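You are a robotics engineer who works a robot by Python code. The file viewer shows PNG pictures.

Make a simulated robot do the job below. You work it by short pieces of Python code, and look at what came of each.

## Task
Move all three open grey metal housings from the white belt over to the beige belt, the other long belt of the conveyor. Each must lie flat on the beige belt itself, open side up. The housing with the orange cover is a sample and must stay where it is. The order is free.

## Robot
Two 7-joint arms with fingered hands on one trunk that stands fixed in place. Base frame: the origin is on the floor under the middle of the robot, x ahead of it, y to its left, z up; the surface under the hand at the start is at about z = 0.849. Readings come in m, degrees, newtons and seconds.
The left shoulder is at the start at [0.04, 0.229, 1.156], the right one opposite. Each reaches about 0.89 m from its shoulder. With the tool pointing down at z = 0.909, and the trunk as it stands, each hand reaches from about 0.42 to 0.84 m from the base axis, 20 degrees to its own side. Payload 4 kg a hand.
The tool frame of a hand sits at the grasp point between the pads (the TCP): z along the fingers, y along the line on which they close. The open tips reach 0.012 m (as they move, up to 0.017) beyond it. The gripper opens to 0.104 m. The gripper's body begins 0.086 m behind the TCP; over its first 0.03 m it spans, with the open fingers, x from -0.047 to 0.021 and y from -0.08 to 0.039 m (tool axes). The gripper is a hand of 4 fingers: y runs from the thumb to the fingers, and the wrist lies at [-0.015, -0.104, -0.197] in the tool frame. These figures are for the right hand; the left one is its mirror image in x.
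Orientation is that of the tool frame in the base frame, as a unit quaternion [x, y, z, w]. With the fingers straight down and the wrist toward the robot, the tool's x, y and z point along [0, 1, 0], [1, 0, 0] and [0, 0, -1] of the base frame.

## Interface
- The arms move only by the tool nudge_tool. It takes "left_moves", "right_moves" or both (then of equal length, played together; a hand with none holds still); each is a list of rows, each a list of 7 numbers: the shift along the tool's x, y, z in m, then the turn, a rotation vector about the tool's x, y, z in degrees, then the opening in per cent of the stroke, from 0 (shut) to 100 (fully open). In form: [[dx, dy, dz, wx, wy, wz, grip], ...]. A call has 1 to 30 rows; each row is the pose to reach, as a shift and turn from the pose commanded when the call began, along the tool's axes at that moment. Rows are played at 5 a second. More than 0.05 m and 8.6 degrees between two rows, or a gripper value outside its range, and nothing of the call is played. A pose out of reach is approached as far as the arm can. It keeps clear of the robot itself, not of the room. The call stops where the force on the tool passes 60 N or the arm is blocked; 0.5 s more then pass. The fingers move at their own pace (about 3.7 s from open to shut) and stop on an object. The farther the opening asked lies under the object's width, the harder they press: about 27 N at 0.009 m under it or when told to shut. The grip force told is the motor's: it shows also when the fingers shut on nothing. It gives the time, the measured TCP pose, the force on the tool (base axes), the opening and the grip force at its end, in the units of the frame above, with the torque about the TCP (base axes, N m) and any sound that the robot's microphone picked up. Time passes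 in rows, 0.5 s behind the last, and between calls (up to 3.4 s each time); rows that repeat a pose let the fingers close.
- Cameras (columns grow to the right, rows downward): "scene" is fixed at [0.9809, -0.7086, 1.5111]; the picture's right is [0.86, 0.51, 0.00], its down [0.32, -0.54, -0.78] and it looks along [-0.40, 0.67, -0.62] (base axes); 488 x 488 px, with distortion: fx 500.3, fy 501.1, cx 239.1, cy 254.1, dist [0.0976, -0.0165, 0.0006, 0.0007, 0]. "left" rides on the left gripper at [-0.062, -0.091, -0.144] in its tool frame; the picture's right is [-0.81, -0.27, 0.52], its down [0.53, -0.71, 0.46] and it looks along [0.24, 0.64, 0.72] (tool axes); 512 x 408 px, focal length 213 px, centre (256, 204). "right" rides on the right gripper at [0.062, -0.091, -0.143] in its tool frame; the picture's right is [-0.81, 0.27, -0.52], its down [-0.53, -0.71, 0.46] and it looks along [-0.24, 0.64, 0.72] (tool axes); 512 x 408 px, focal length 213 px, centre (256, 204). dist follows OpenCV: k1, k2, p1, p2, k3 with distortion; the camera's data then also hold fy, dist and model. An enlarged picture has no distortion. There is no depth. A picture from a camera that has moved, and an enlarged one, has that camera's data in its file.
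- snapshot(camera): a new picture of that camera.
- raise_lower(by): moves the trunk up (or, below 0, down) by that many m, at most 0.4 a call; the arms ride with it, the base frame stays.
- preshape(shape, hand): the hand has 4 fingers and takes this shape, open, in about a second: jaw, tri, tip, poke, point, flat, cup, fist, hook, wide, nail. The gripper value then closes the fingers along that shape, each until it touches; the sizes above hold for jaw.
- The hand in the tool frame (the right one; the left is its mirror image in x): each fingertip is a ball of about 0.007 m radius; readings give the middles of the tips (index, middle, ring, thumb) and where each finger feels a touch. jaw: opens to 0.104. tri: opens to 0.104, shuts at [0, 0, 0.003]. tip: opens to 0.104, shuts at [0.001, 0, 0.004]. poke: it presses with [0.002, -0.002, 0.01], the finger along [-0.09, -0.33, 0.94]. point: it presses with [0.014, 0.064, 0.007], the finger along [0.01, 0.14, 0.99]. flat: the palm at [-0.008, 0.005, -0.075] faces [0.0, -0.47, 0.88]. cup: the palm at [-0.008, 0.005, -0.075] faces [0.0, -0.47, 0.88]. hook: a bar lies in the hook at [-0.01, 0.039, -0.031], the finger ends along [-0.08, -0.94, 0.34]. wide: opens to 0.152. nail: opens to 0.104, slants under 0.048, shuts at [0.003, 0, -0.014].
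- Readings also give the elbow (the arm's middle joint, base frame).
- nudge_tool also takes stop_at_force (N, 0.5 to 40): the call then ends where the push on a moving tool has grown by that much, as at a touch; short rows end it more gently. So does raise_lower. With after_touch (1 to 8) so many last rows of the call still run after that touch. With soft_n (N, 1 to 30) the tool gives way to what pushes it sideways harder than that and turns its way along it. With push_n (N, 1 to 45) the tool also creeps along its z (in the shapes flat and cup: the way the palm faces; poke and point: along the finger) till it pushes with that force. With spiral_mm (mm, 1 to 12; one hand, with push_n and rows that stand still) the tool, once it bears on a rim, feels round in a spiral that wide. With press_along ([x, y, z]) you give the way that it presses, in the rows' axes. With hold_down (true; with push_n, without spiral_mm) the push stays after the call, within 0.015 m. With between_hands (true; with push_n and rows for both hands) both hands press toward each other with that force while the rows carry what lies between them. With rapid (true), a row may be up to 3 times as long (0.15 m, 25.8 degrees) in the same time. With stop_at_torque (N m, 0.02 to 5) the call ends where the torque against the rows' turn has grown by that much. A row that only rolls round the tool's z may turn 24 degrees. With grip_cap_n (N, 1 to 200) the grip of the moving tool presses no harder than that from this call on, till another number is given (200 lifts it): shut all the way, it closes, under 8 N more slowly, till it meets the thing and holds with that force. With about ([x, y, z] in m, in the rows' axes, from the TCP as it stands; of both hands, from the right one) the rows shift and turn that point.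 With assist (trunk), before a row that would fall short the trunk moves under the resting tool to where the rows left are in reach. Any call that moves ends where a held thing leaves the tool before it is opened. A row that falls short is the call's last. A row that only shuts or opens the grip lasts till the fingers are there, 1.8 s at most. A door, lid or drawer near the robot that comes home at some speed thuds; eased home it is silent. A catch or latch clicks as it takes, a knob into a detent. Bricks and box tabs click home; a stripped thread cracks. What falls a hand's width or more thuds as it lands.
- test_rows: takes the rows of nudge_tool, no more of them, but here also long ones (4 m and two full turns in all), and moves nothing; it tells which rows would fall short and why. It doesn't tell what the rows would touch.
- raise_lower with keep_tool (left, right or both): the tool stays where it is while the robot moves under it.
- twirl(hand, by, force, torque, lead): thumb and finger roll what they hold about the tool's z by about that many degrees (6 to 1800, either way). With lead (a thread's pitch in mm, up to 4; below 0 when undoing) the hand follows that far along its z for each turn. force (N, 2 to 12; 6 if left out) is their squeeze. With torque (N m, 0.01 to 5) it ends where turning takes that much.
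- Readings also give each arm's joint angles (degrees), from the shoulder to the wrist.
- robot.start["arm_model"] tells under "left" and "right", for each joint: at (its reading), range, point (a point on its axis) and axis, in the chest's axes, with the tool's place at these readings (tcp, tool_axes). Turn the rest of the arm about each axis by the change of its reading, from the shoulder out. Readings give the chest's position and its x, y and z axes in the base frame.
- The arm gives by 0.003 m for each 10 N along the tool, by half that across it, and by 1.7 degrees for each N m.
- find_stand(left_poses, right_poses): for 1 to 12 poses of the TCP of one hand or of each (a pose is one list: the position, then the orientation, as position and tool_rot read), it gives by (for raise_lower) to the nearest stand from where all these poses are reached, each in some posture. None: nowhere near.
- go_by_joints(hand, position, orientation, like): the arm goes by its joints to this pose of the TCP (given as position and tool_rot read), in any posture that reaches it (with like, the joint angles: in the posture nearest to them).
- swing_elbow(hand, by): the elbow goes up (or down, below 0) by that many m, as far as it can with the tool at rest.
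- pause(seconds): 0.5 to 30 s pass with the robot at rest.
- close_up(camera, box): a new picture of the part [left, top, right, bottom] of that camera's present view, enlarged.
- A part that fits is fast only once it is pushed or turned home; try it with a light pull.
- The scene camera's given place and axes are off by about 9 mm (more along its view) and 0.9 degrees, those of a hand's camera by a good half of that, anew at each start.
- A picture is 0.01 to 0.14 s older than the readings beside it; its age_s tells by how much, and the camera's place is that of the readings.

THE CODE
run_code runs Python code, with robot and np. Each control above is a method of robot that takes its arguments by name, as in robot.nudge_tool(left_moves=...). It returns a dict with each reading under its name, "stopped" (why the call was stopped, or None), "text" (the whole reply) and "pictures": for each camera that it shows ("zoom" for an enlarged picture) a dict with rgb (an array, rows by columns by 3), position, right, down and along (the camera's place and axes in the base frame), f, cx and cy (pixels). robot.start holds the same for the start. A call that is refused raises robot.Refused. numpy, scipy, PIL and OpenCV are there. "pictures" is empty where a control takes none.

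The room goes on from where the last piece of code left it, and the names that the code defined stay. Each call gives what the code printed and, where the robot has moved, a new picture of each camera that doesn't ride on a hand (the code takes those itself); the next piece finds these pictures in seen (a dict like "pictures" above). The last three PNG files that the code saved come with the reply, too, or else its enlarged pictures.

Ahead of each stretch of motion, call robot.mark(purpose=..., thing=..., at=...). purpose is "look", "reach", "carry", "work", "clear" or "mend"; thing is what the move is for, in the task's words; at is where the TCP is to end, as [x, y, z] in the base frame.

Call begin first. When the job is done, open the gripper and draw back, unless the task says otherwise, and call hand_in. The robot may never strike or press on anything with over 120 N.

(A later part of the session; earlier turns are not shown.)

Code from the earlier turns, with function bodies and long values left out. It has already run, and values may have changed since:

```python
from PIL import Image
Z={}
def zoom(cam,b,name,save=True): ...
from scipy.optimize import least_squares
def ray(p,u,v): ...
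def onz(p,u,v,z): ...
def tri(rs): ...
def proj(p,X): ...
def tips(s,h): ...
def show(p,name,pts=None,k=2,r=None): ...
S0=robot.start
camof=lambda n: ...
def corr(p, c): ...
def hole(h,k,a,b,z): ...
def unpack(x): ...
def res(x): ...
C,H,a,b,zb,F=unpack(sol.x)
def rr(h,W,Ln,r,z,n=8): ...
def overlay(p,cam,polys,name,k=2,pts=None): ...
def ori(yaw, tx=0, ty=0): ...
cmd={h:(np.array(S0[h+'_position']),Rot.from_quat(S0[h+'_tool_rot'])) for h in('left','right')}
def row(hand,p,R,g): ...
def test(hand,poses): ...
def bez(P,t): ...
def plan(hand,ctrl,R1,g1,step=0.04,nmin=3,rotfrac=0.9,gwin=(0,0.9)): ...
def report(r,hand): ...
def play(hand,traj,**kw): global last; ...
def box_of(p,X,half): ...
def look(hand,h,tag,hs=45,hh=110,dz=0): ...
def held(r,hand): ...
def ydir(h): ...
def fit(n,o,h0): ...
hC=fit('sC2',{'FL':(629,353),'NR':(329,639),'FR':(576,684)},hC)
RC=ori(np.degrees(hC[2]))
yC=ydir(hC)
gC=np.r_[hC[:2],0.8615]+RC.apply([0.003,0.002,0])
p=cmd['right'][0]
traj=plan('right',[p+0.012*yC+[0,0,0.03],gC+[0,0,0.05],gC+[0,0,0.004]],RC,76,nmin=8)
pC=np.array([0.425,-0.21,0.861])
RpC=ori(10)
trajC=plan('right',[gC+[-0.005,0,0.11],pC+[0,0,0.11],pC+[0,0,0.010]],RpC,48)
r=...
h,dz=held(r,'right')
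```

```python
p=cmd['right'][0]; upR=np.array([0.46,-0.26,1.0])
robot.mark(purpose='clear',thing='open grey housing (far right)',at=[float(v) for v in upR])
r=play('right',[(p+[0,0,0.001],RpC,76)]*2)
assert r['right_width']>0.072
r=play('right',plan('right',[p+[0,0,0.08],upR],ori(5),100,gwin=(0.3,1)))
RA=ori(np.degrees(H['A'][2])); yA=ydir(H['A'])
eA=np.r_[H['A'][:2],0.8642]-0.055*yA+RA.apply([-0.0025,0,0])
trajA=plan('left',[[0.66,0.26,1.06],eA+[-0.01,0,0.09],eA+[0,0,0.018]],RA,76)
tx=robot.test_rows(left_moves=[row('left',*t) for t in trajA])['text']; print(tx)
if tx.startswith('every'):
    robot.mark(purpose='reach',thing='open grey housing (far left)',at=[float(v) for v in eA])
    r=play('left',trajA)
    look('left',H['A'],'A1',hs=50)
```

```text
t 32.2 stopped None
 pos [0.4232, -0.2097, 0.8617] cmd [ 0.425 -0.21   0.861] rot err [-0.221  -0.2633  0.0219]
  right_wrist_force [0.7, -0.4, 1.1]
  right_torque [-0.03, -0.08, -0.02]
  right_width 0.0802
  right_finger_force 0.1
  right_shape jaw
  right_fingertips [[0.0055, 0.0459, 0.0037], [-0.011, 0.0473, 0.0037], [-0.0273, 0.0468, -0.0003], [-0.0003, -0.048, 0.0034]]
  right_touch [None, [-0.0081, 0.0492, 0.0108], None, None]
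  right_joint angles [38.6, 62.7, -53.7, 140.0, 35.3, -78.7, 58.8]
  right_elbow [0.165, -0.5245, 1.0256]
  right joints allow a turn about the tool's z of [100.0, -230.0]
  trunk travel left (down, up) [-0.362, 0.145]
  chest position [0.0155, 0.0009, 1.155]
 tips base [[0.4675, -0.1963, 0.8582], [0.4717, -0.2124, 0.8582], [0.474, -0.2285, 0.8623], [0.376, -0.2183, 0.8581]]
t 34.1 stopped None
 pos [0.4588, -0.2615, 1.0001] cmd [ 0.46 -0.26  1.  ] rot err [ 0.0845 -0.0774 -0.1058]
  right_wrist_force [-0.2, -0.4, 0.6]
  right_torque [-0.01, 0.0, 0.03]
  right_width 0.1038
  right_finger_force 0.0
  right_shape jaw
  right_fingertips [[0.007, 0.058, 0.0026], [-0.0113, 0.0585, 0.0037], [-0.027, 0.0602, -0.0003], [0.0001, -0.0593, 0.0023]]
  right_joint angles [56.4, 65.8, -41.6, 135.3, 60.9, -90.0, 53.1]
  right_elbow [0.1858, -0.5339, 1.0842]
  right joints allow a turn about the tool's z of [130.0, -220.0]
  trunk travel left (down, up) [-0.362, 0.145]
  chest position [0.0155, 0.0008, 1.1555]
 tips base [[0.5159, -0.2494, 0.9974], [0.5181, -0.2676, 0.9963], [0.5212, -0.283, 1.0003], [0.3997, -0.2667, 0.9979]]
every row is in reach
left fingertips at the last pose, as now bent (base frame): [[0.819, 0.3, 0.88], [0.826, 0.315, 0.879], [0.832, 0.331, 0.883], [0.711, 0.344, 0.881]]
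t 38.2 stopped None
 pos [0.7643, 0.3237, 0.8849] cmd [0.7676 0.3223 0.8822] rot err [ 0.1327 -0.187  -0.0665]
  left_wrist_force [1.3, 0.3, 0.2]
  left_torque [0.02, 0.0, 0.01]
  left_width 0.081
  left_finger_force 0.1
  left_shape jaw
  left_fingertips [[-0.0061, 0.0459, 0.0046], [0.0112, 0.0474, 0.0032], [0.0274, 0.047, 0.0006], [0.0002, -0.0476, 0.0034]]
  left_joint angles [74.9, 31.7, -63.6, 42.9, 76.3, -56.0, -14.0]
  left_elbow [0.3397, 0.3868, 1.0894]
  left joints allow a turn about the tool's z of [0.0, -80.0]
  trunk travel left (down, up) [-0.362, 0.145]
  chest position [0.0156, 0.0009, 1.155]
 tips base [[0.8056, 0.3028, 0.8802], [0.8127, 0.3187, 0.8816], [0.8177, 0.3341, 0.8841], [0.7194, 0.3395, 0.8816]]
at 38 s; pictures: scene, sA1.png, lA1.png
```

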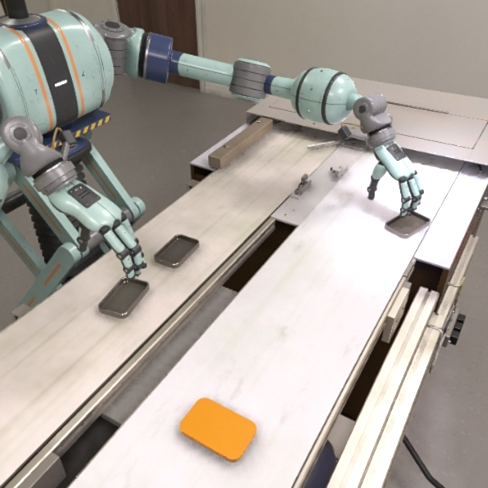

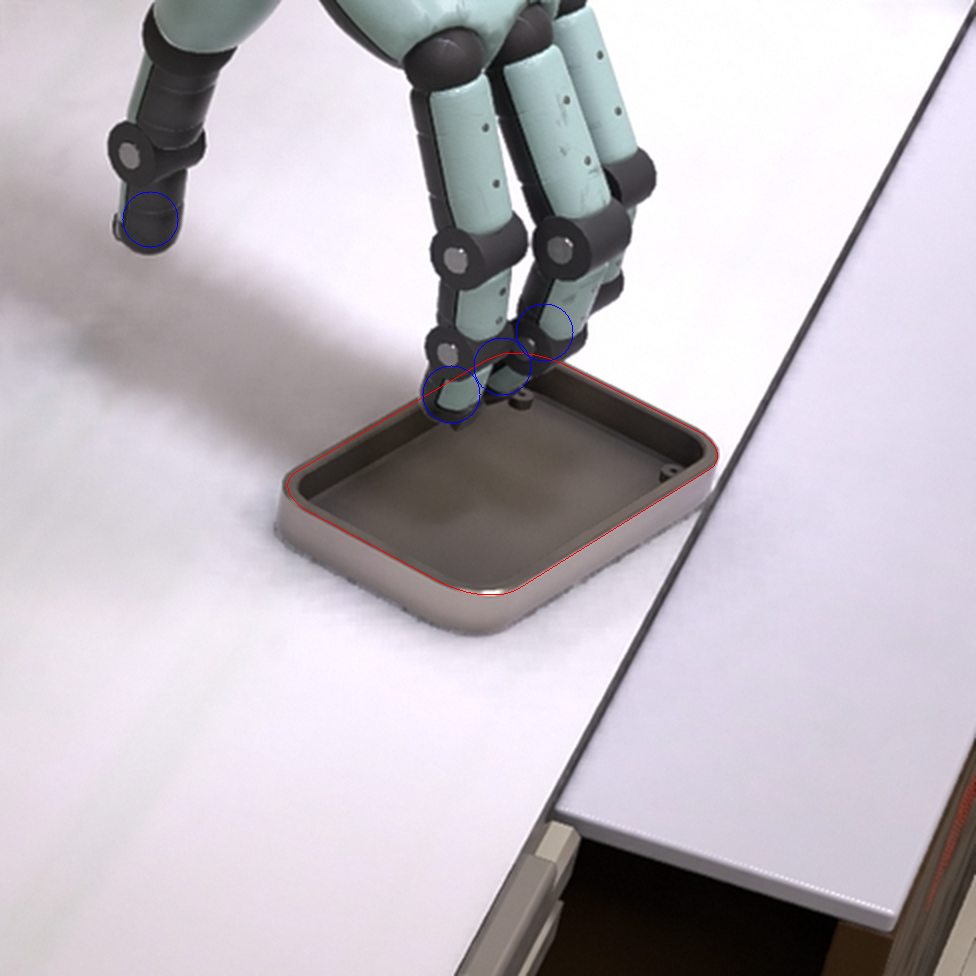

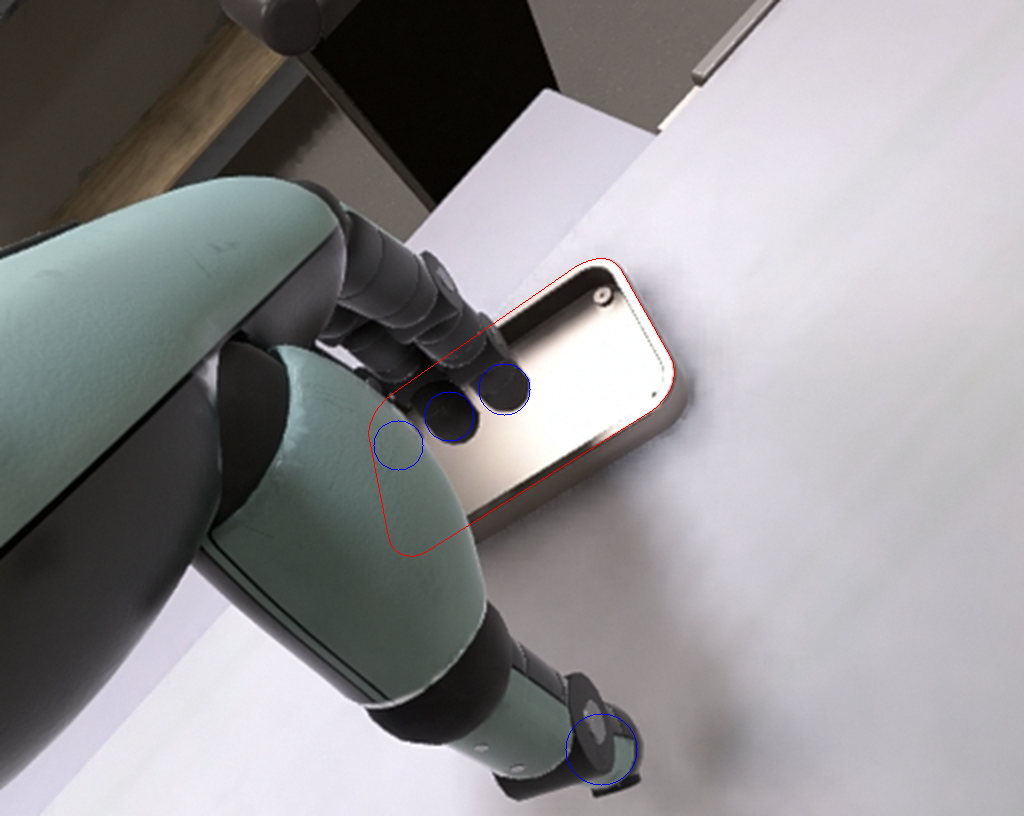

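```python
eA[2]=0.8635
r=play('left',plan('left',[eA],RA,76,nmin=4),stop_at_force=3)
if not r['stopped'] and r['left_position'][2]<0.8665:
    dA=eA-0.071*yA
    robot.mark(purpose='work',thing='open grey housing (far left), draw it into reach',at=[float(v) for v in dA])
    r=play('left',plan('left',[dA],RA,76,nmin=7))
    t=tips(r,'left'); c=(t[0]+t[1])/2+0.019*yA
    hA=np.r_[c[:2],H['A'][2]]; print(hA)
else: hA=H['A']
look('left',hA,'A2',hs=45)
```

```text
t 39.9 stopped None
 pos [0.7652, 0.3226, 0.8639] cmd [0.7676 0.3223 0.8635] rot err [ 0.0663 -0.0935 -0.0665]
  left_wrist_force [-0.4, 0.1, -0.2]
  left_torque [-0.02, -0.02, 0.0]
  left_width 0.0811
  left_finger_force 0.1
  left_shape jaw
  left_fingertips [[-0.0061, 0.0459, 0.0046], [0.0112, 0.0474, 0.0032], [0.0274, 0.047, 0.0006], [0.0002, -0.0476, 0.0034]]
  left_touch [None, [0.0091, 0.0477, 0.0117], None, None]
  left_joint angles [73.3, 30.6, -63.0, 40.8, 76.4, -54.0, -15.7]
  left_elbow [0.3397, 0.3817, 1.0778]
  left joints allow a turn about the tool's z of [0.0, -70.0]
  trunk travel left (down, up) [-0.362, 0.145]
  chest position [0.0155, 0.0007, 1.155]
 tips base [[0.8065, 0.3017, 0.8593], [0.8136, 0.3176, 0.8606], [0.8186, 0.333, 0.8632], [0.7203, 0.3385, 0.8606]]
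t 41.7 stopped None
 pos [0.6992, 0.3486, 0.8637] cmd [0.7006 0.3457 0.8635] rot err [-0.2531 -0.0391 -0.0001]
  left_wrist_force [-0.2, -1.0, 3.9]
  left_torque [-0.02, -0.17, 0.01]
  left_width 0.0803
  left_finger_force 0.1
  left_shape jaw
  left_fingertips [[-0.0055, 0.0465, 0.0036], [0.0104, 0.046, 0.0041], [0.0274, 0.047, 0.0006], [0.0002, -0.0476, 0.0034]]
  left_touch [[-0.0055, 0.0404, 0.0036], [0.0086, 0.0465, 0.011], None, None]
  left_joint angles [67.4, 47.0, -65.1, 67.6, 74.4, -53.4, -2.9]
  left_elbow [0.2775, 0.4611, 1.0678]
  left joints allow a turn about the tool's z of [40.0, -110.0]
  trunk travel left (down, up) [-0.362, 0.145]
  chest position [0.0164, 0.0003, 1.1554]
 tips base [[0.7413, 0.328, 0.8603], [0.7461, 0.3432, 0.8598], [0.7526, 0.3589, 0.8633], [0.6544, 0.3645, 0.8601]]
[ 0.7616  0.3294 -0.3366]
at 42 s; pictures: scene, sA2.png, lA2.png
```

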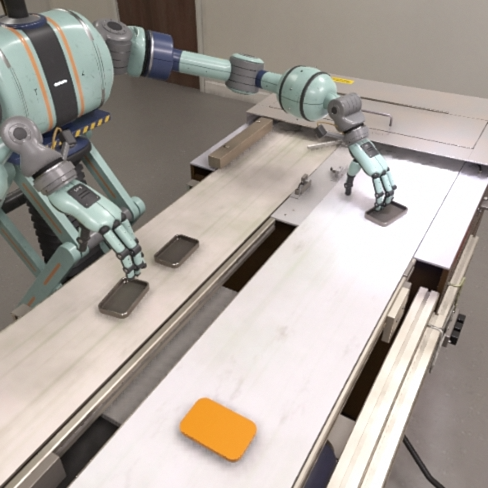

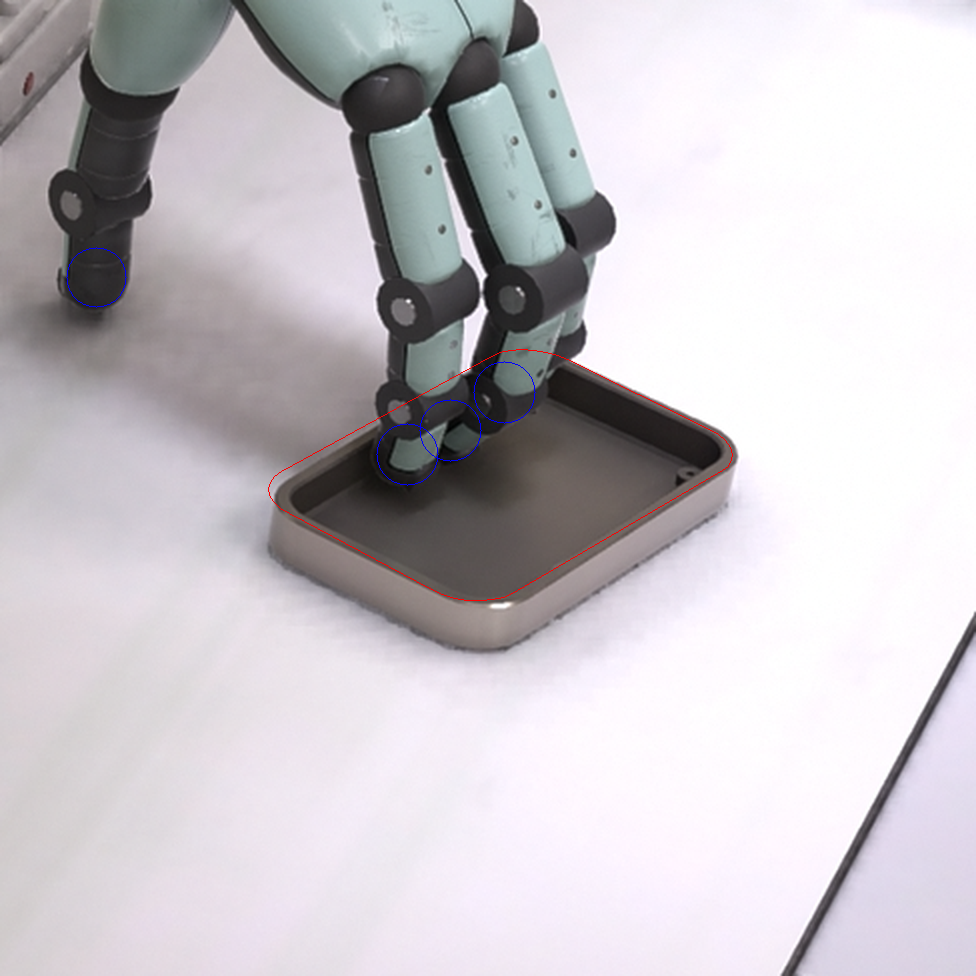

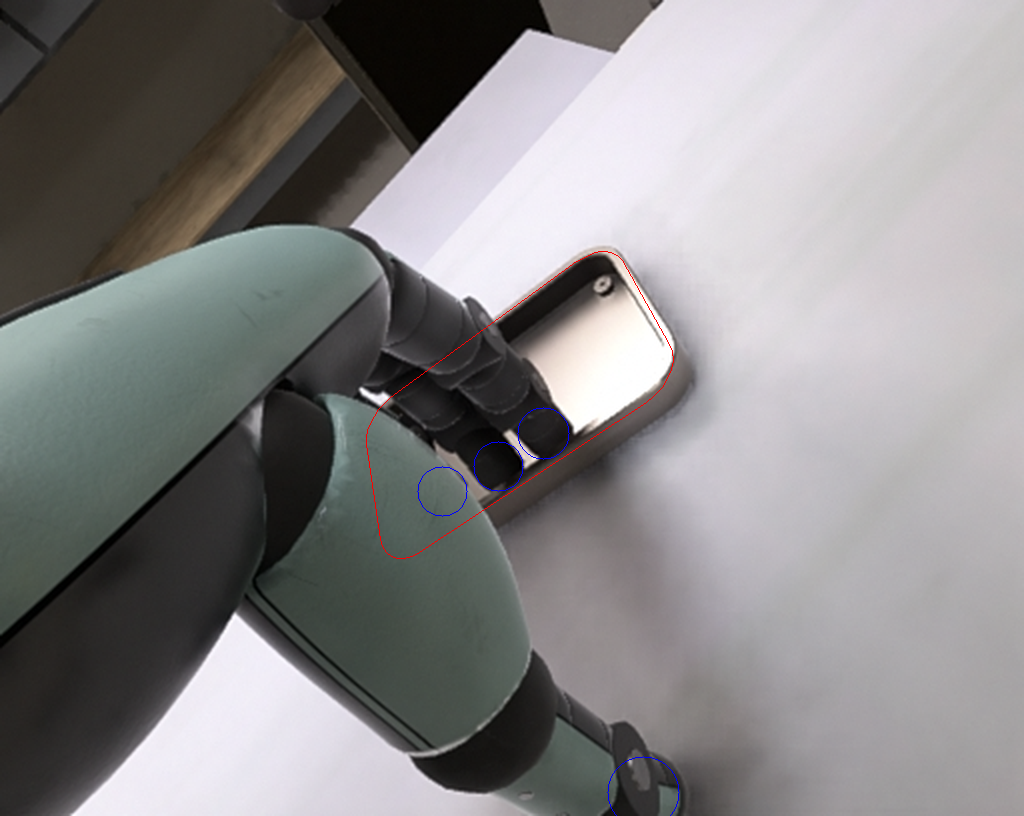

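```python
qs=corr(Z['sA2'],C['scene']); ql=corr(Z['lA2'],C['left'])
s=least_squares(lambda h:np.r_[proj(qs,hole(h,'FL',a,b,zb))*2-(689,471),proj(ql,hole(h,'FR',a,b,zb))*2-(603,284)],hA,x_scale=.01)
hA=s.x; print(hA[:2],np.degrees(hA[2]),s.fun)
RA=ori(np.degrees(hA[2])); yA=ydir(hA)
gA=np.r_[hA[:2],0.8612]+RA.apply([-0.003,0.001,0])
p=cmd['left'][0]
traj=plan('left',[p+0.002*yA+[0,0,0.035],gA+[0,0,0.05],gA+[0,0,0.004]],RA,76,nmin=8)
tx=robot.test_rows(left_moves=[row('left',*t) for t in traj])['text']; print(tx)
if tx.startswith('every'):
    robot.mark(purpose='reach',thing='open grey housing (far left)',at=[float(v) for v in gA])
    r=play('left',traj)
    look('left',hA,'A3',hs=45)
```

```text
[0.7625 0.3289] -18.032638133945643 [-0.9221  1.9092 -1.4506  0.8113]
every row is in reach
left fingertips at the last pose, as now bent (base frame): [[0.804, 0.308, 0.862], [0.809, 0.324, 0.862], [0.814, 0.339, 0.866], [0.717, 0.342, 0.863]]
t 43.7 stopped None
 pos [0.761, 0.3272, 0.8651] cmd [0.7625 0.3257 0.8652] rot err [0.413  0.0165 0.039 ]
  left_wrist_force [0.1, -0.3, 0.3]
  left_torque [-0.02, -0.02, 0.04]
  left_width 0.0817
  left_finger_force 0.0
  left_shape jaw
  left_fingertips [[-0.0055, 0.0465, 0.0036], [0.011, 0.0477, 0.004], [0.0274, 0.047, 0.0006], [0.0002, -0.0476, 0.0034]]
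  left_joint angles [72.9, 32.0, -63.6, 43.2, 75.3, -54.1, -12.8]
  left_elbow [0.3362, 0.3895, 1.0791]
  left joints allow a turn about the tool's z of [0.0, -70.0]
  trunk travel left (down, up) [-0.362, 0.145]
  chest position [0.0167, 0.0005, 1.1554]
 tips base [[0.8035, 0.3076, 0.8612], [0.8097, 0.3229, 0.8608], [0.8142, 0.3387, 0.8642], [0.7158, 0.3422, 0.862]]
at 44 s; pictures: scene, sA3.png, lA3.png
```

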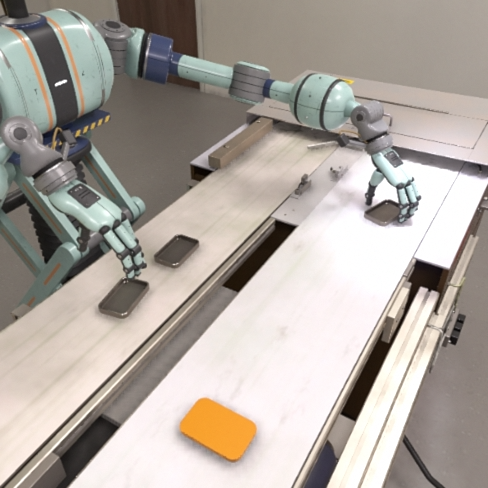

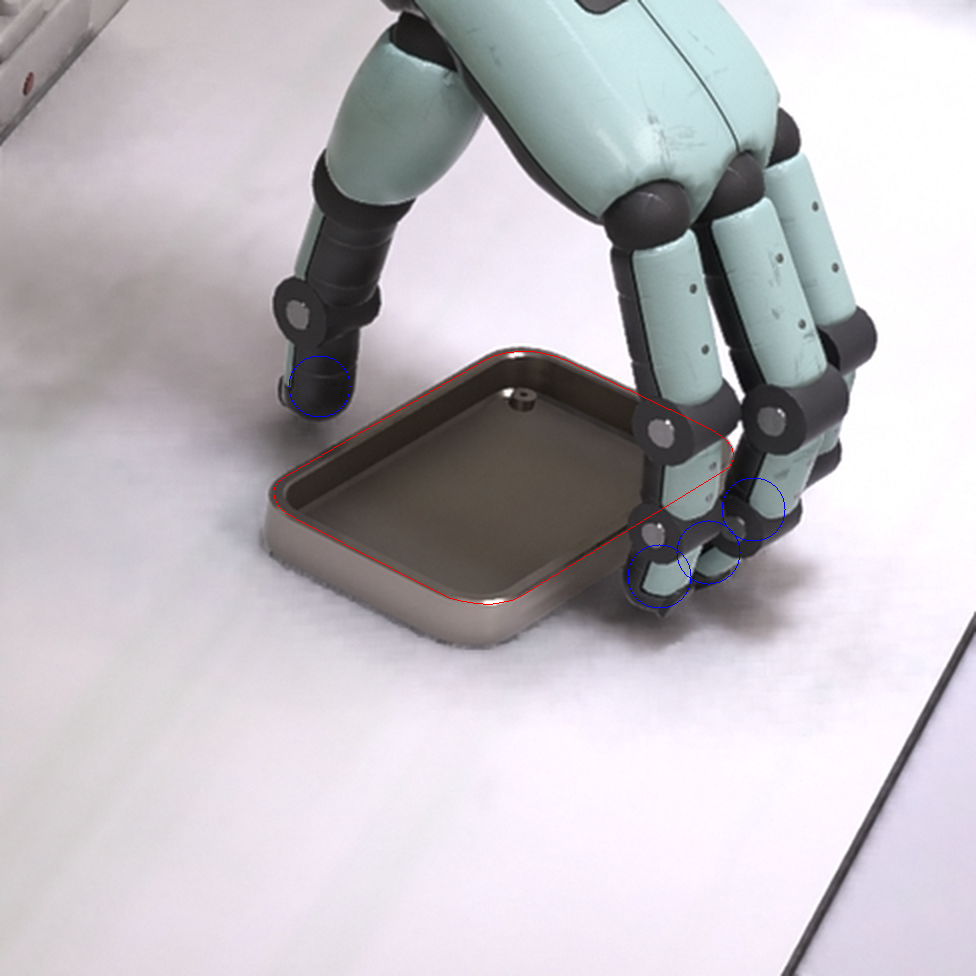

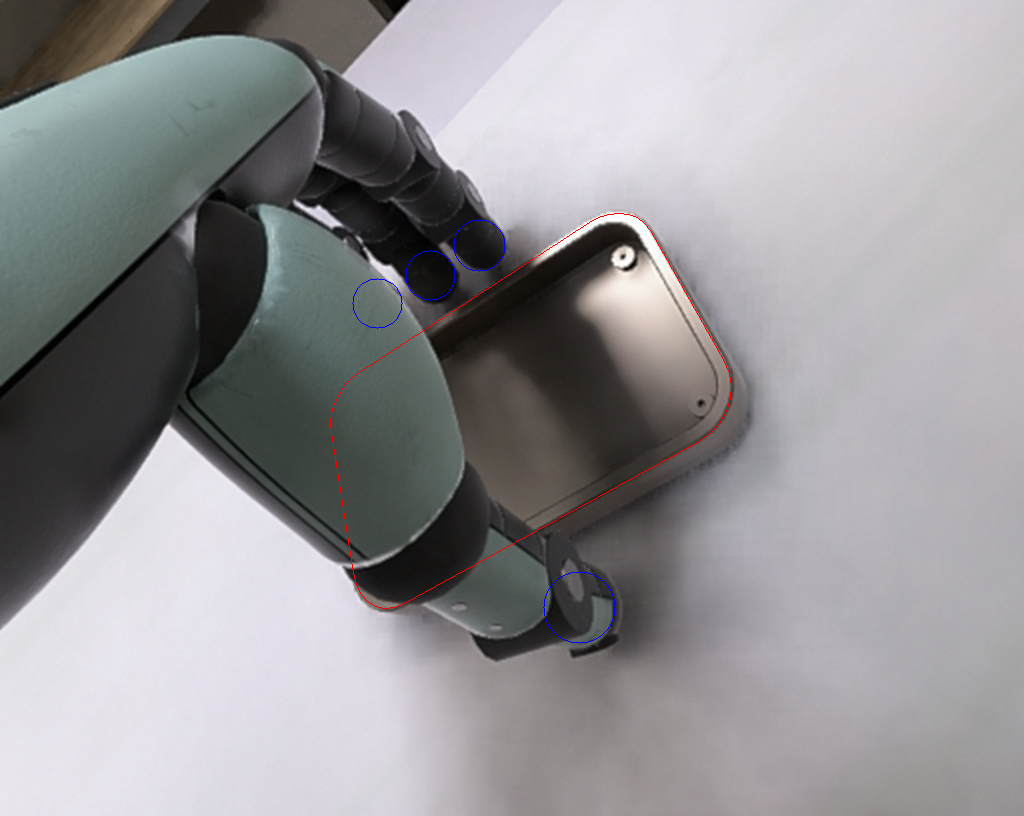

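```python
r=play('left',[(gA+[0,0,0.001],RA,76),(gA,RA,70),(gA,RA,48),(gA,RA,48)],grip_cap_n=16)
look('left',hA,'A4',hs=45)
pA=np.array([0.425,0.135,0.8612]); RpA=ori(-10)
trajA=plan('left',[gA+[-0.005,-0.005,0.12],pA+[0,0,0.12],pA+[0,0,0.010]],RpA,48)
print(robot.test_rows(left_moves=[row('left',*t) for t in trajA])['text'])
print(np.array([t[0] for t in trajA]))
```

```text
t 45.2 stopped None
 pos [0.7604, 0.3277, 0.8617] cmd [0.7625 0.3257 0.8612] rot err [ 0.16   -0.0254 -0.0537]
  left_wrist_force [0.8, -0.2, 2.5]
  left_mean force [0.56, -0.35, 1.6]
  left_torque [0.01, -0.09, -0.01]
  left_width 0.0575
  left_finger_force 16.1
  left_shape jaw
  left_fingertips [[-0.0059, 0.0372, 0.0041], [0.0113, 0.038, 0.0039], [0.0271, 0.0382, -0.0001], [-0.0006, -0.0354, 0.0031]]
  left_touch [[-0.0068, 0.0323, 0.0044], [0.0094, 0.0339, 0.0063], [0.0265, 0.0321, -0.0002], [-0.0007, -0.0293, 0.0025]]
  left_joint angles [72.5, 32.3, -63.5, 43.7, 75.2, -53.7, -12.6]
  left_elbow [0.333, 0.3906, 1.0777]
  left joints allow a turn about the tool's z of [0.0, -70.0]
  trunk travel left (down, up) [-0.362, 0.145]
  chest position [0.0166, 0.0005, 1.1554]
 tips base [[0.794, 0.3106, 0.8575], [0.8, 0.3267, 0.8577], [0.8051, 0.3417, 0.8617], [0.7265, 0.3381, 0.8587]]
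every row is in reach
left fingertips at the last pose, as now bent (base frame): [[0.46, 0.124, 0.867], [0.463, 0.141, 0.868], [0.466, 0.157, 0.872], [0.389, 0.142, 0.868]]
[[0.7623 0.3255 0.8643]
 [0.7608 0.3245 0.8734]
 [0.7556 0.3213 0.8873]
 [0.7442 0.3147 0.9033]
 [0.7263 0.3044 0.9184]
 [0.7028 0.291  0.9311]
 [0.6751 0.2753 0.9409]
 [0.6445 0.2581 0.9478]
 [0.6121 0.2398 0.9516]
 [0.5791 0.2213 0.9524]
 [0.5465 0.203  0.9503]
 [0.5156 0.1857 0.9451]
 [0.4874 0.1699 0.937 ]
 [0.4632 0.1563 0.926 ]
 [0.4443 0.1458 0.9124]
 [0.432  0.1389 0.8972]
 [0.4265 0.1358 0.8835]
 [0.4251 0.1351 0.8743]
 [0.425  0.135  0.8712]]
at 45 s; pictures: scene, sA4.png, lA4.png
```

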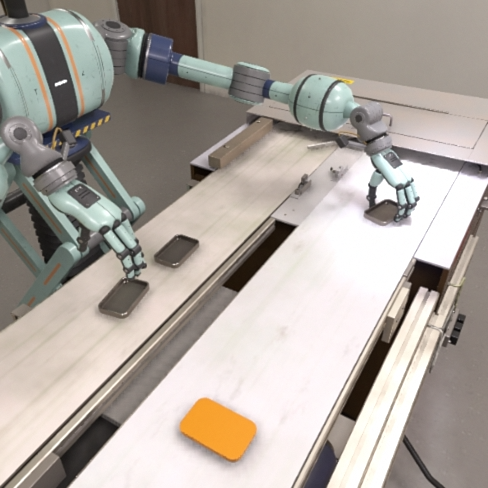

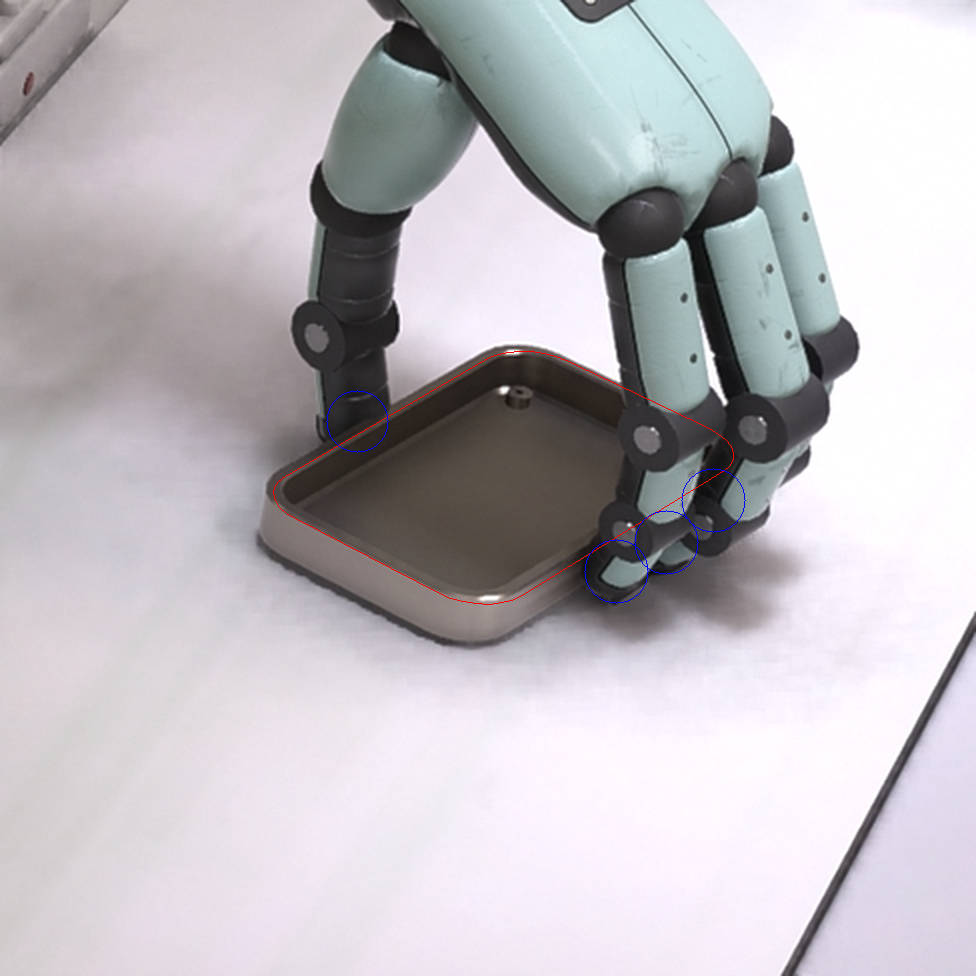

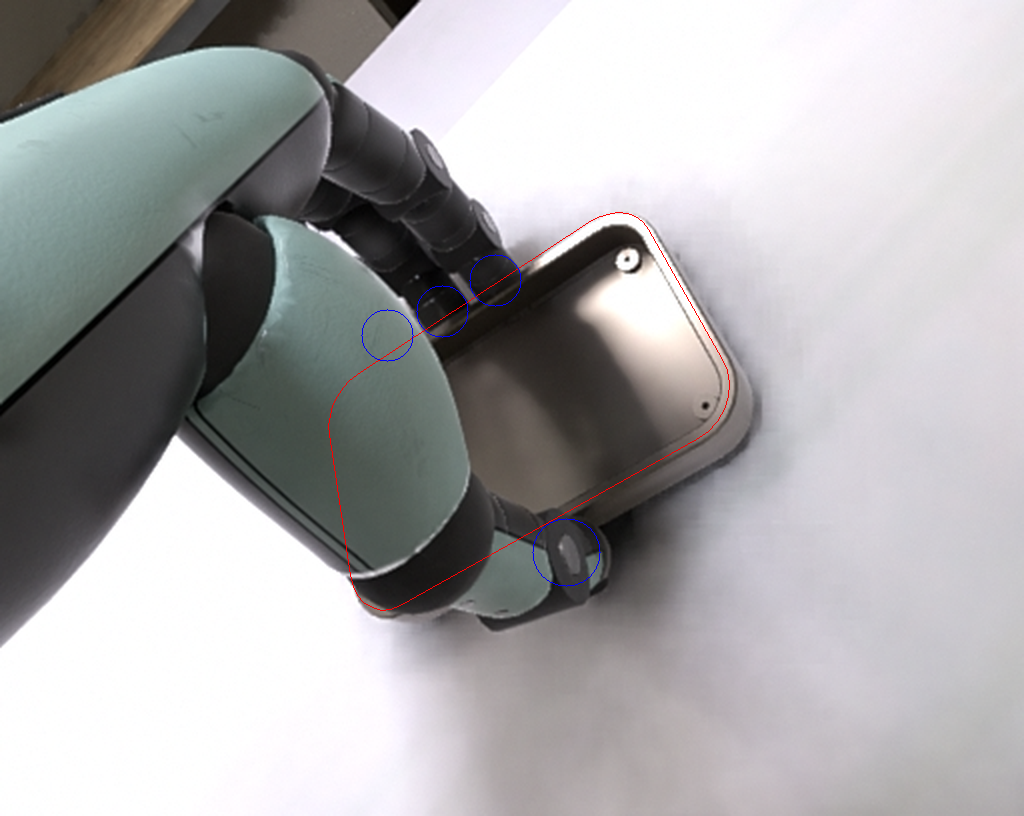

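```python
robot.mark(purpose='carry',thing='open grey housing (far left)',at=[float(v) for v in pA])
r=play('left',trajA)
if not r['stopped'] and r['left_width']>0.053 and r['left_elbow'][2]>0.97:
    r=play('left',plan('left',[pA+[0,0,-0.001]],RpA,48,nmin=4),stop_at_force=3)
h,dz=held(r,'left'); look('left',h,'A5',dz=dz)
```

```text
t 49.3 stopped None
 pos [0.4242, 0.1362, 0.8712] cmd [0.425  0.135  0.8712] rot err [-0.1615  0.0141  0.0659]
  left_wrist_force [0.0, -0.4, -0.1]
  left_torque [0.0, -0.01, -0.01]
  left_width 0.0576
  left_finger_force 16.0
  left_shape jaw
  left_fingertips [[-0.0059, 0.0372, 0.0041], [0.01, 0.0367, 0.0035], [0.0271, 0.0382, -0.0001], [0.0001, -0.0353, 0.0029]]
  left_touch [[-0.0058, 0.0316, 0.0037], [0.0094, 0.0321, 0.0042], [0.0269, 0.0321, -0.0006], [0.0003, -0.0313, 0.0029]]
  left_joint angles [61.6, 51.6, -77.8, 139.2, 34.2, -85.8, 73.9]
  left_elbow [0.2545, 0.4812, 1.0514]
  left joints allow a turn about the tool's z of [240.0, -90.0]
  trunk travel left (down, up) [-0.362, 0.145]
  chest position [0.0165, 0.0007, 1.1553]
 tips base [[0.4598, 0.1239, 0.8672], [0.4621, 0.1396, 0.8678], [0.4665, 0.1562, 0.8714], [0.3895, 0.1425, 0.8682]]
t 50.4 stopped None
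 pos [0.4246, 0.1373, 0.8603] cmd [0.425  0.135  0.8602] rot err [-0.1615  0.0141  0.0659]
  left_wrist_force [-0.1, -0.4, -0.5]
  left_torque [0.04, -0.02, 0.03]
  left_width 0.0575
  left_finger_force 16.4
  left_shape jaw
  left_fingertips [[-0.0059, 0.0372, 0.0041], [0.01, 0.0367, 0.0035], [0.0271, 0.0382, -0.0001], [0.0001, -0.0353, 0.0029]]
  left_touch [[-0.0064, 0.0327, 0.0033], [0.0094, 0.032, 0.0042], [0.0272, 0.0336, -0.0001], [-0.0007, -0.0306, 0.003]]
  left_joint angles [60.4, 51.5, -78.5, 138.6, 32.5, -85.0, 74.0]
  left_elbow [0.2511, 0.4803, 1.0453]
  left joints allow a turn about the tool's z of [240.0, -90.0]
  trunk travel left (down, up) [-0.362, 0.145]
  chest position [0.0164, 0.0006, 1.1553]
 tips base [[0.4602, 0.125, 0.8563], [0.4625, 0.1407, 0.8569], [0.4669, 0.1573, 0.8605], [0.3899, 0.1436, 0.8573]]
at 50 s; pictures: scene, sA5.png, lA5.png
```

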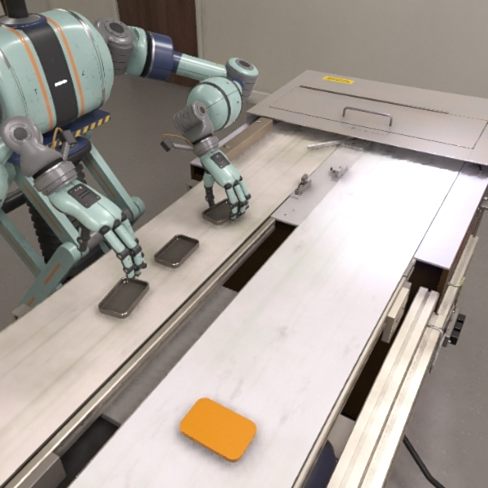

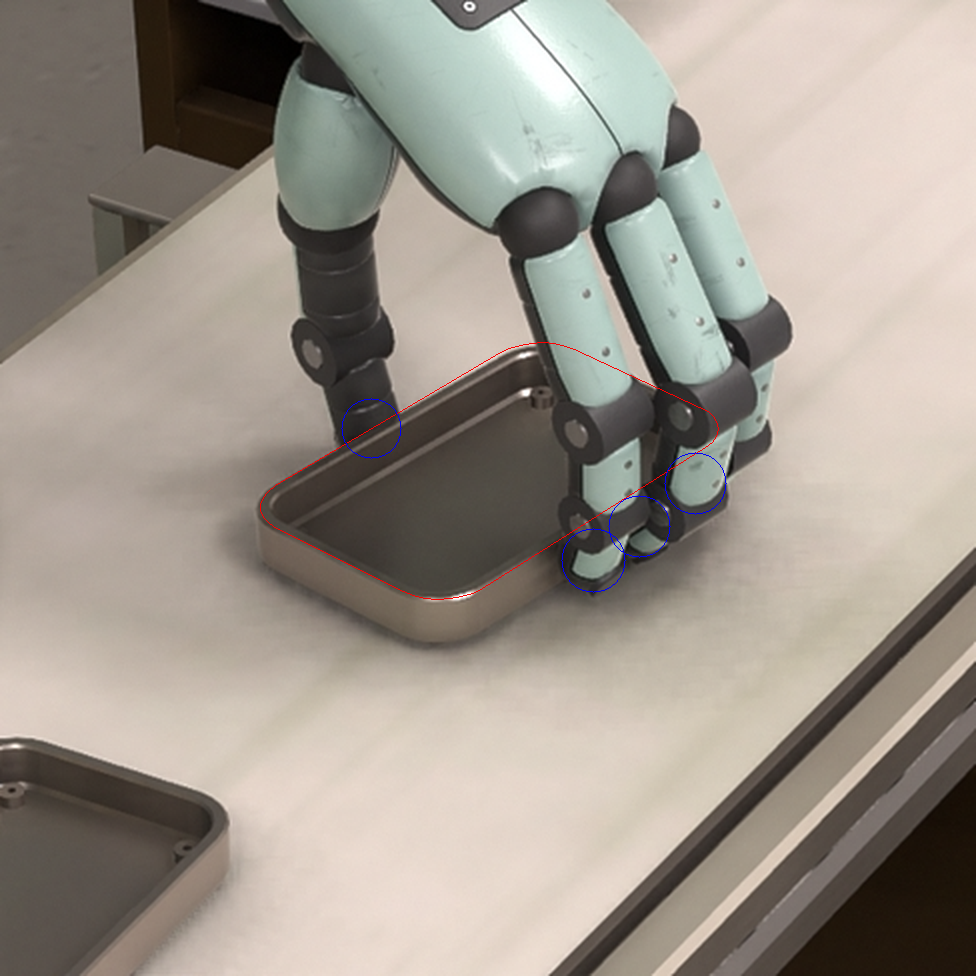

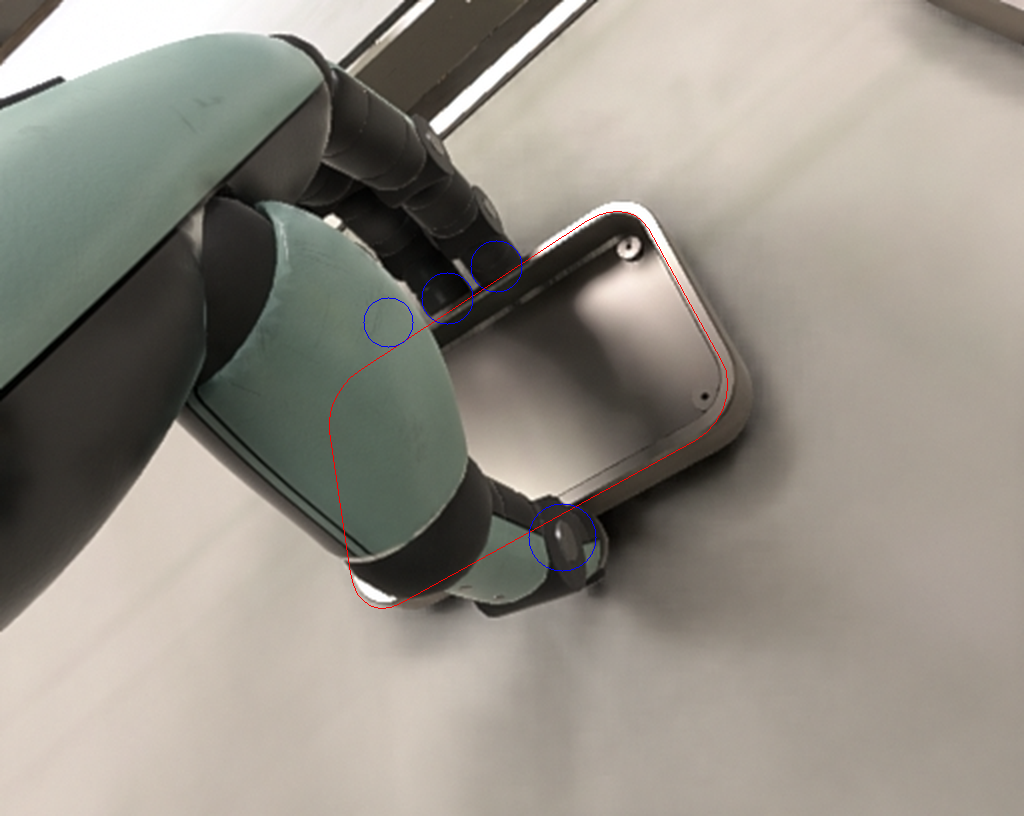

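```python
p=cmd['left'][0]; upL=np.array([0.46,0.22,1.0])
robot.mark(purpose='clear',thing='open grey housing (far left)',at=[float(v) for v in upL])
r=play('left',[(p,RpA,76)]*2)
assert r['left_width']>0.072
r=play('left',plan('left',[p+[0,0,0.08],upL],ori(-5),100,gwin=(0.3,1)))
p=zoom('scene',[85,170,265,350],'sEnd')
p=zoom('scene',[185,180,255,245],'sEndA')
now=robot.snapshot(camera='scene')['pictures']['scene']['rgb']; old=S0['pictures']['scene']['rgb']
for im in (old,now):
    m=(im[...,0]>200)&(im[...,2]<90); m[:380]=0; print(m.sum(),np.argwhere(m).mean(0))
Image.fromarray(np.hstack([old,now])).save('cmp.png')
```

```text
t 52.0 stopped None
 pos [0.4245, 0.1371, 0.8605] cmd [0.425  0.135  0.8602] rot err [-0.1615  0.0141  0.0659]
  left_wrist_force [0.0, -0.6, -0.3]
  left_mean force [0.11, 0.03, -0.1]
  left_torque [0.0, 0.03, 0.02]
  left_width 0.0812
  left_finger_force 0.1
  left_shape jaw
  left_fingertips [[-0.0053, 0.047, 0.0038], [0.0101, 0.0469, 0.0045], [0.0267, 0.0469, -0.0005], [0.0002, -0.0482, 0.0031]]
  left_joint angles [60.4, 51.5, -78.5, 138.7, 32.5, -85.0, 74.0]
  left_elbow [0.2511, 0.4803, 1.0453]
  left joints allow a turn about the tool's z of [240.0, -90.0]
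  trunk travel left (down, up) [-0.362, 0.145]
  chest position [0.0164, 0.0006, 1.1553]
 tips base [[0.4699, 0.1237, 0.8568], [0.4725, 0.1388, 0.8561], [0.4753, 0.1552, 0.8611], [0.3771, 0.1457, 0.8573]]
t 53.9 stopped None
 pos [0.4594, 0.2216, 0.9982] cmd [0.46 0.22 1.  ] rot err [-0.0915 -0.2393  0.1058]
  left_wrist_force [0.3, -0.6, 0.5]
  left_torque [-0.01, -0.03, -0.01]
  left_width 0.0995
  left_finger_force 0.0
  left_shape jaw
  left_fingertips [[-0.0062, 0.0579, 0.0026], [0.0114, 0.0589, 0.004], [0.028, 0.0598, 0.0004], [-0.0005, -0.0603, 0.0015]]
  left_joint angles [74.8, 63.9, -63.4, 136.3, 60.5, -86.9, 62.9]
  left_elbow [0.2139, 0.5277, 1.1229]
  left joints allow a turn about the tool's z of [230.0, -110.0]
  trunk travel left (down, up) [-0.362, 0.145]
  chest position [0.0165, 0.0006, 1.1559]
 tips base [[0.5165, 0.2103, 0.9957], [0.5191, 0.2277, 0.9942], [0.5215, 0.2442, 0.9978], [0.3993, 0.2265, 0.9966]]
2775 [428.2598 218.3319]
2778 [428.1994 218.3233]
at 54 s; pictures: scene, sEnd.png, sEndA.png, cmp.png
```

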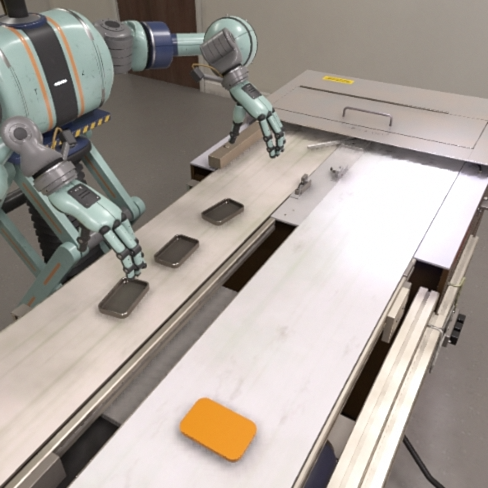

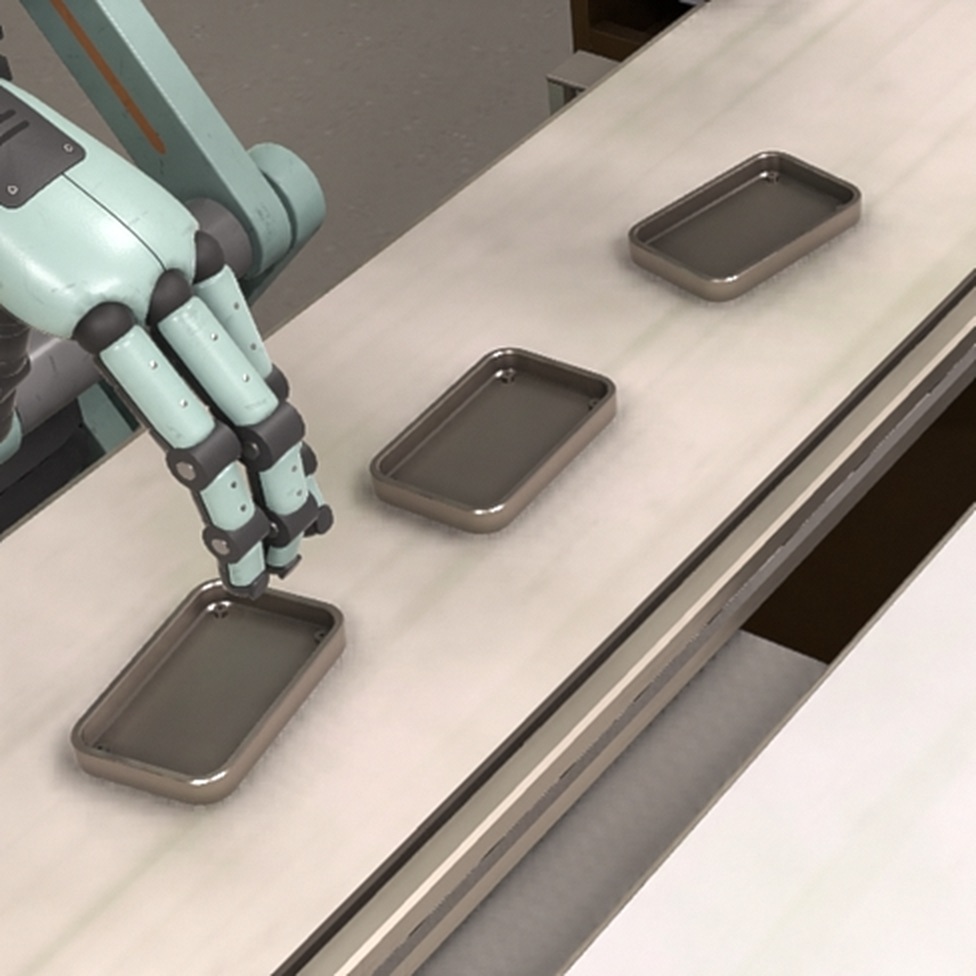

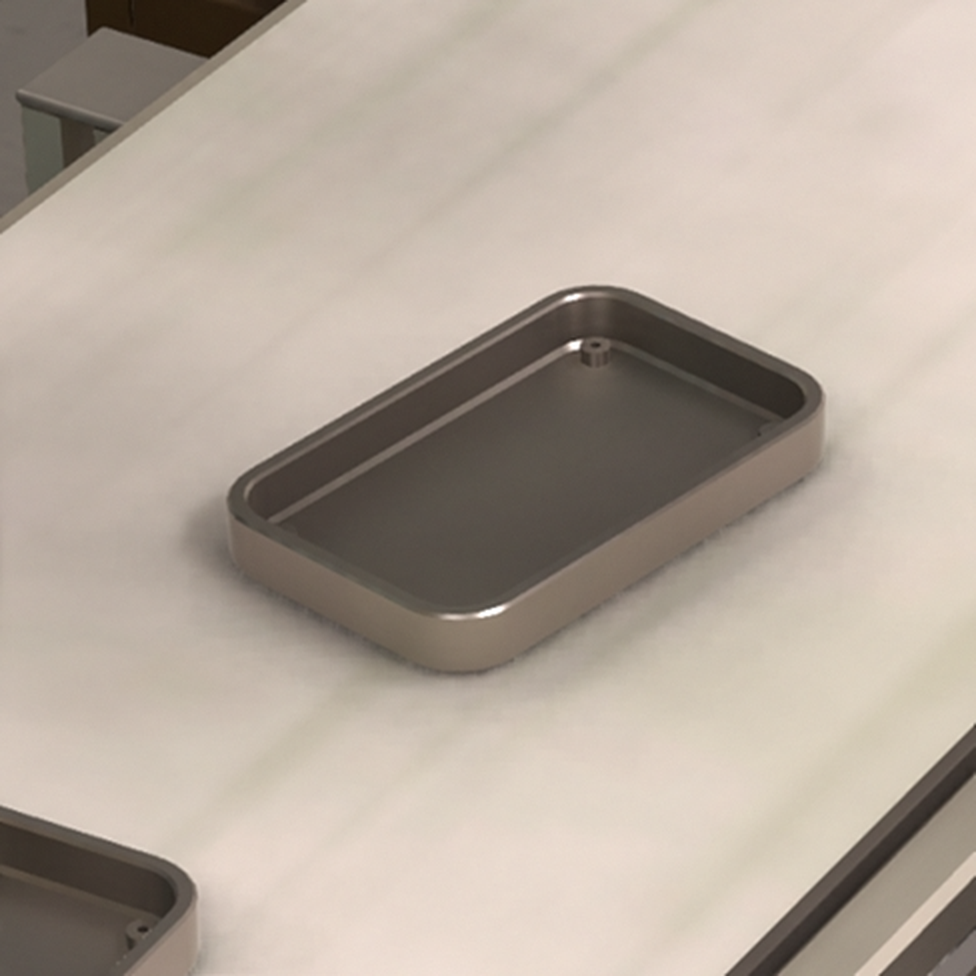

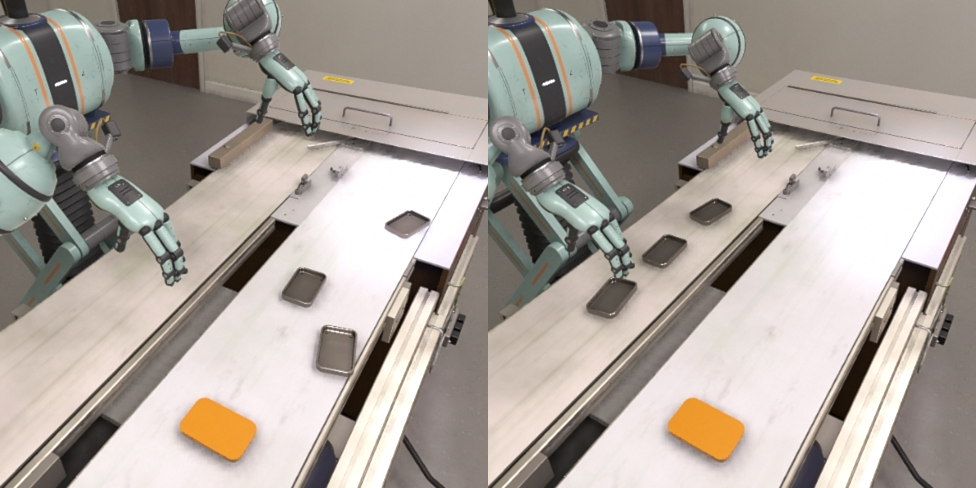

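Request:
hand_in()

```text
Handed in.
```

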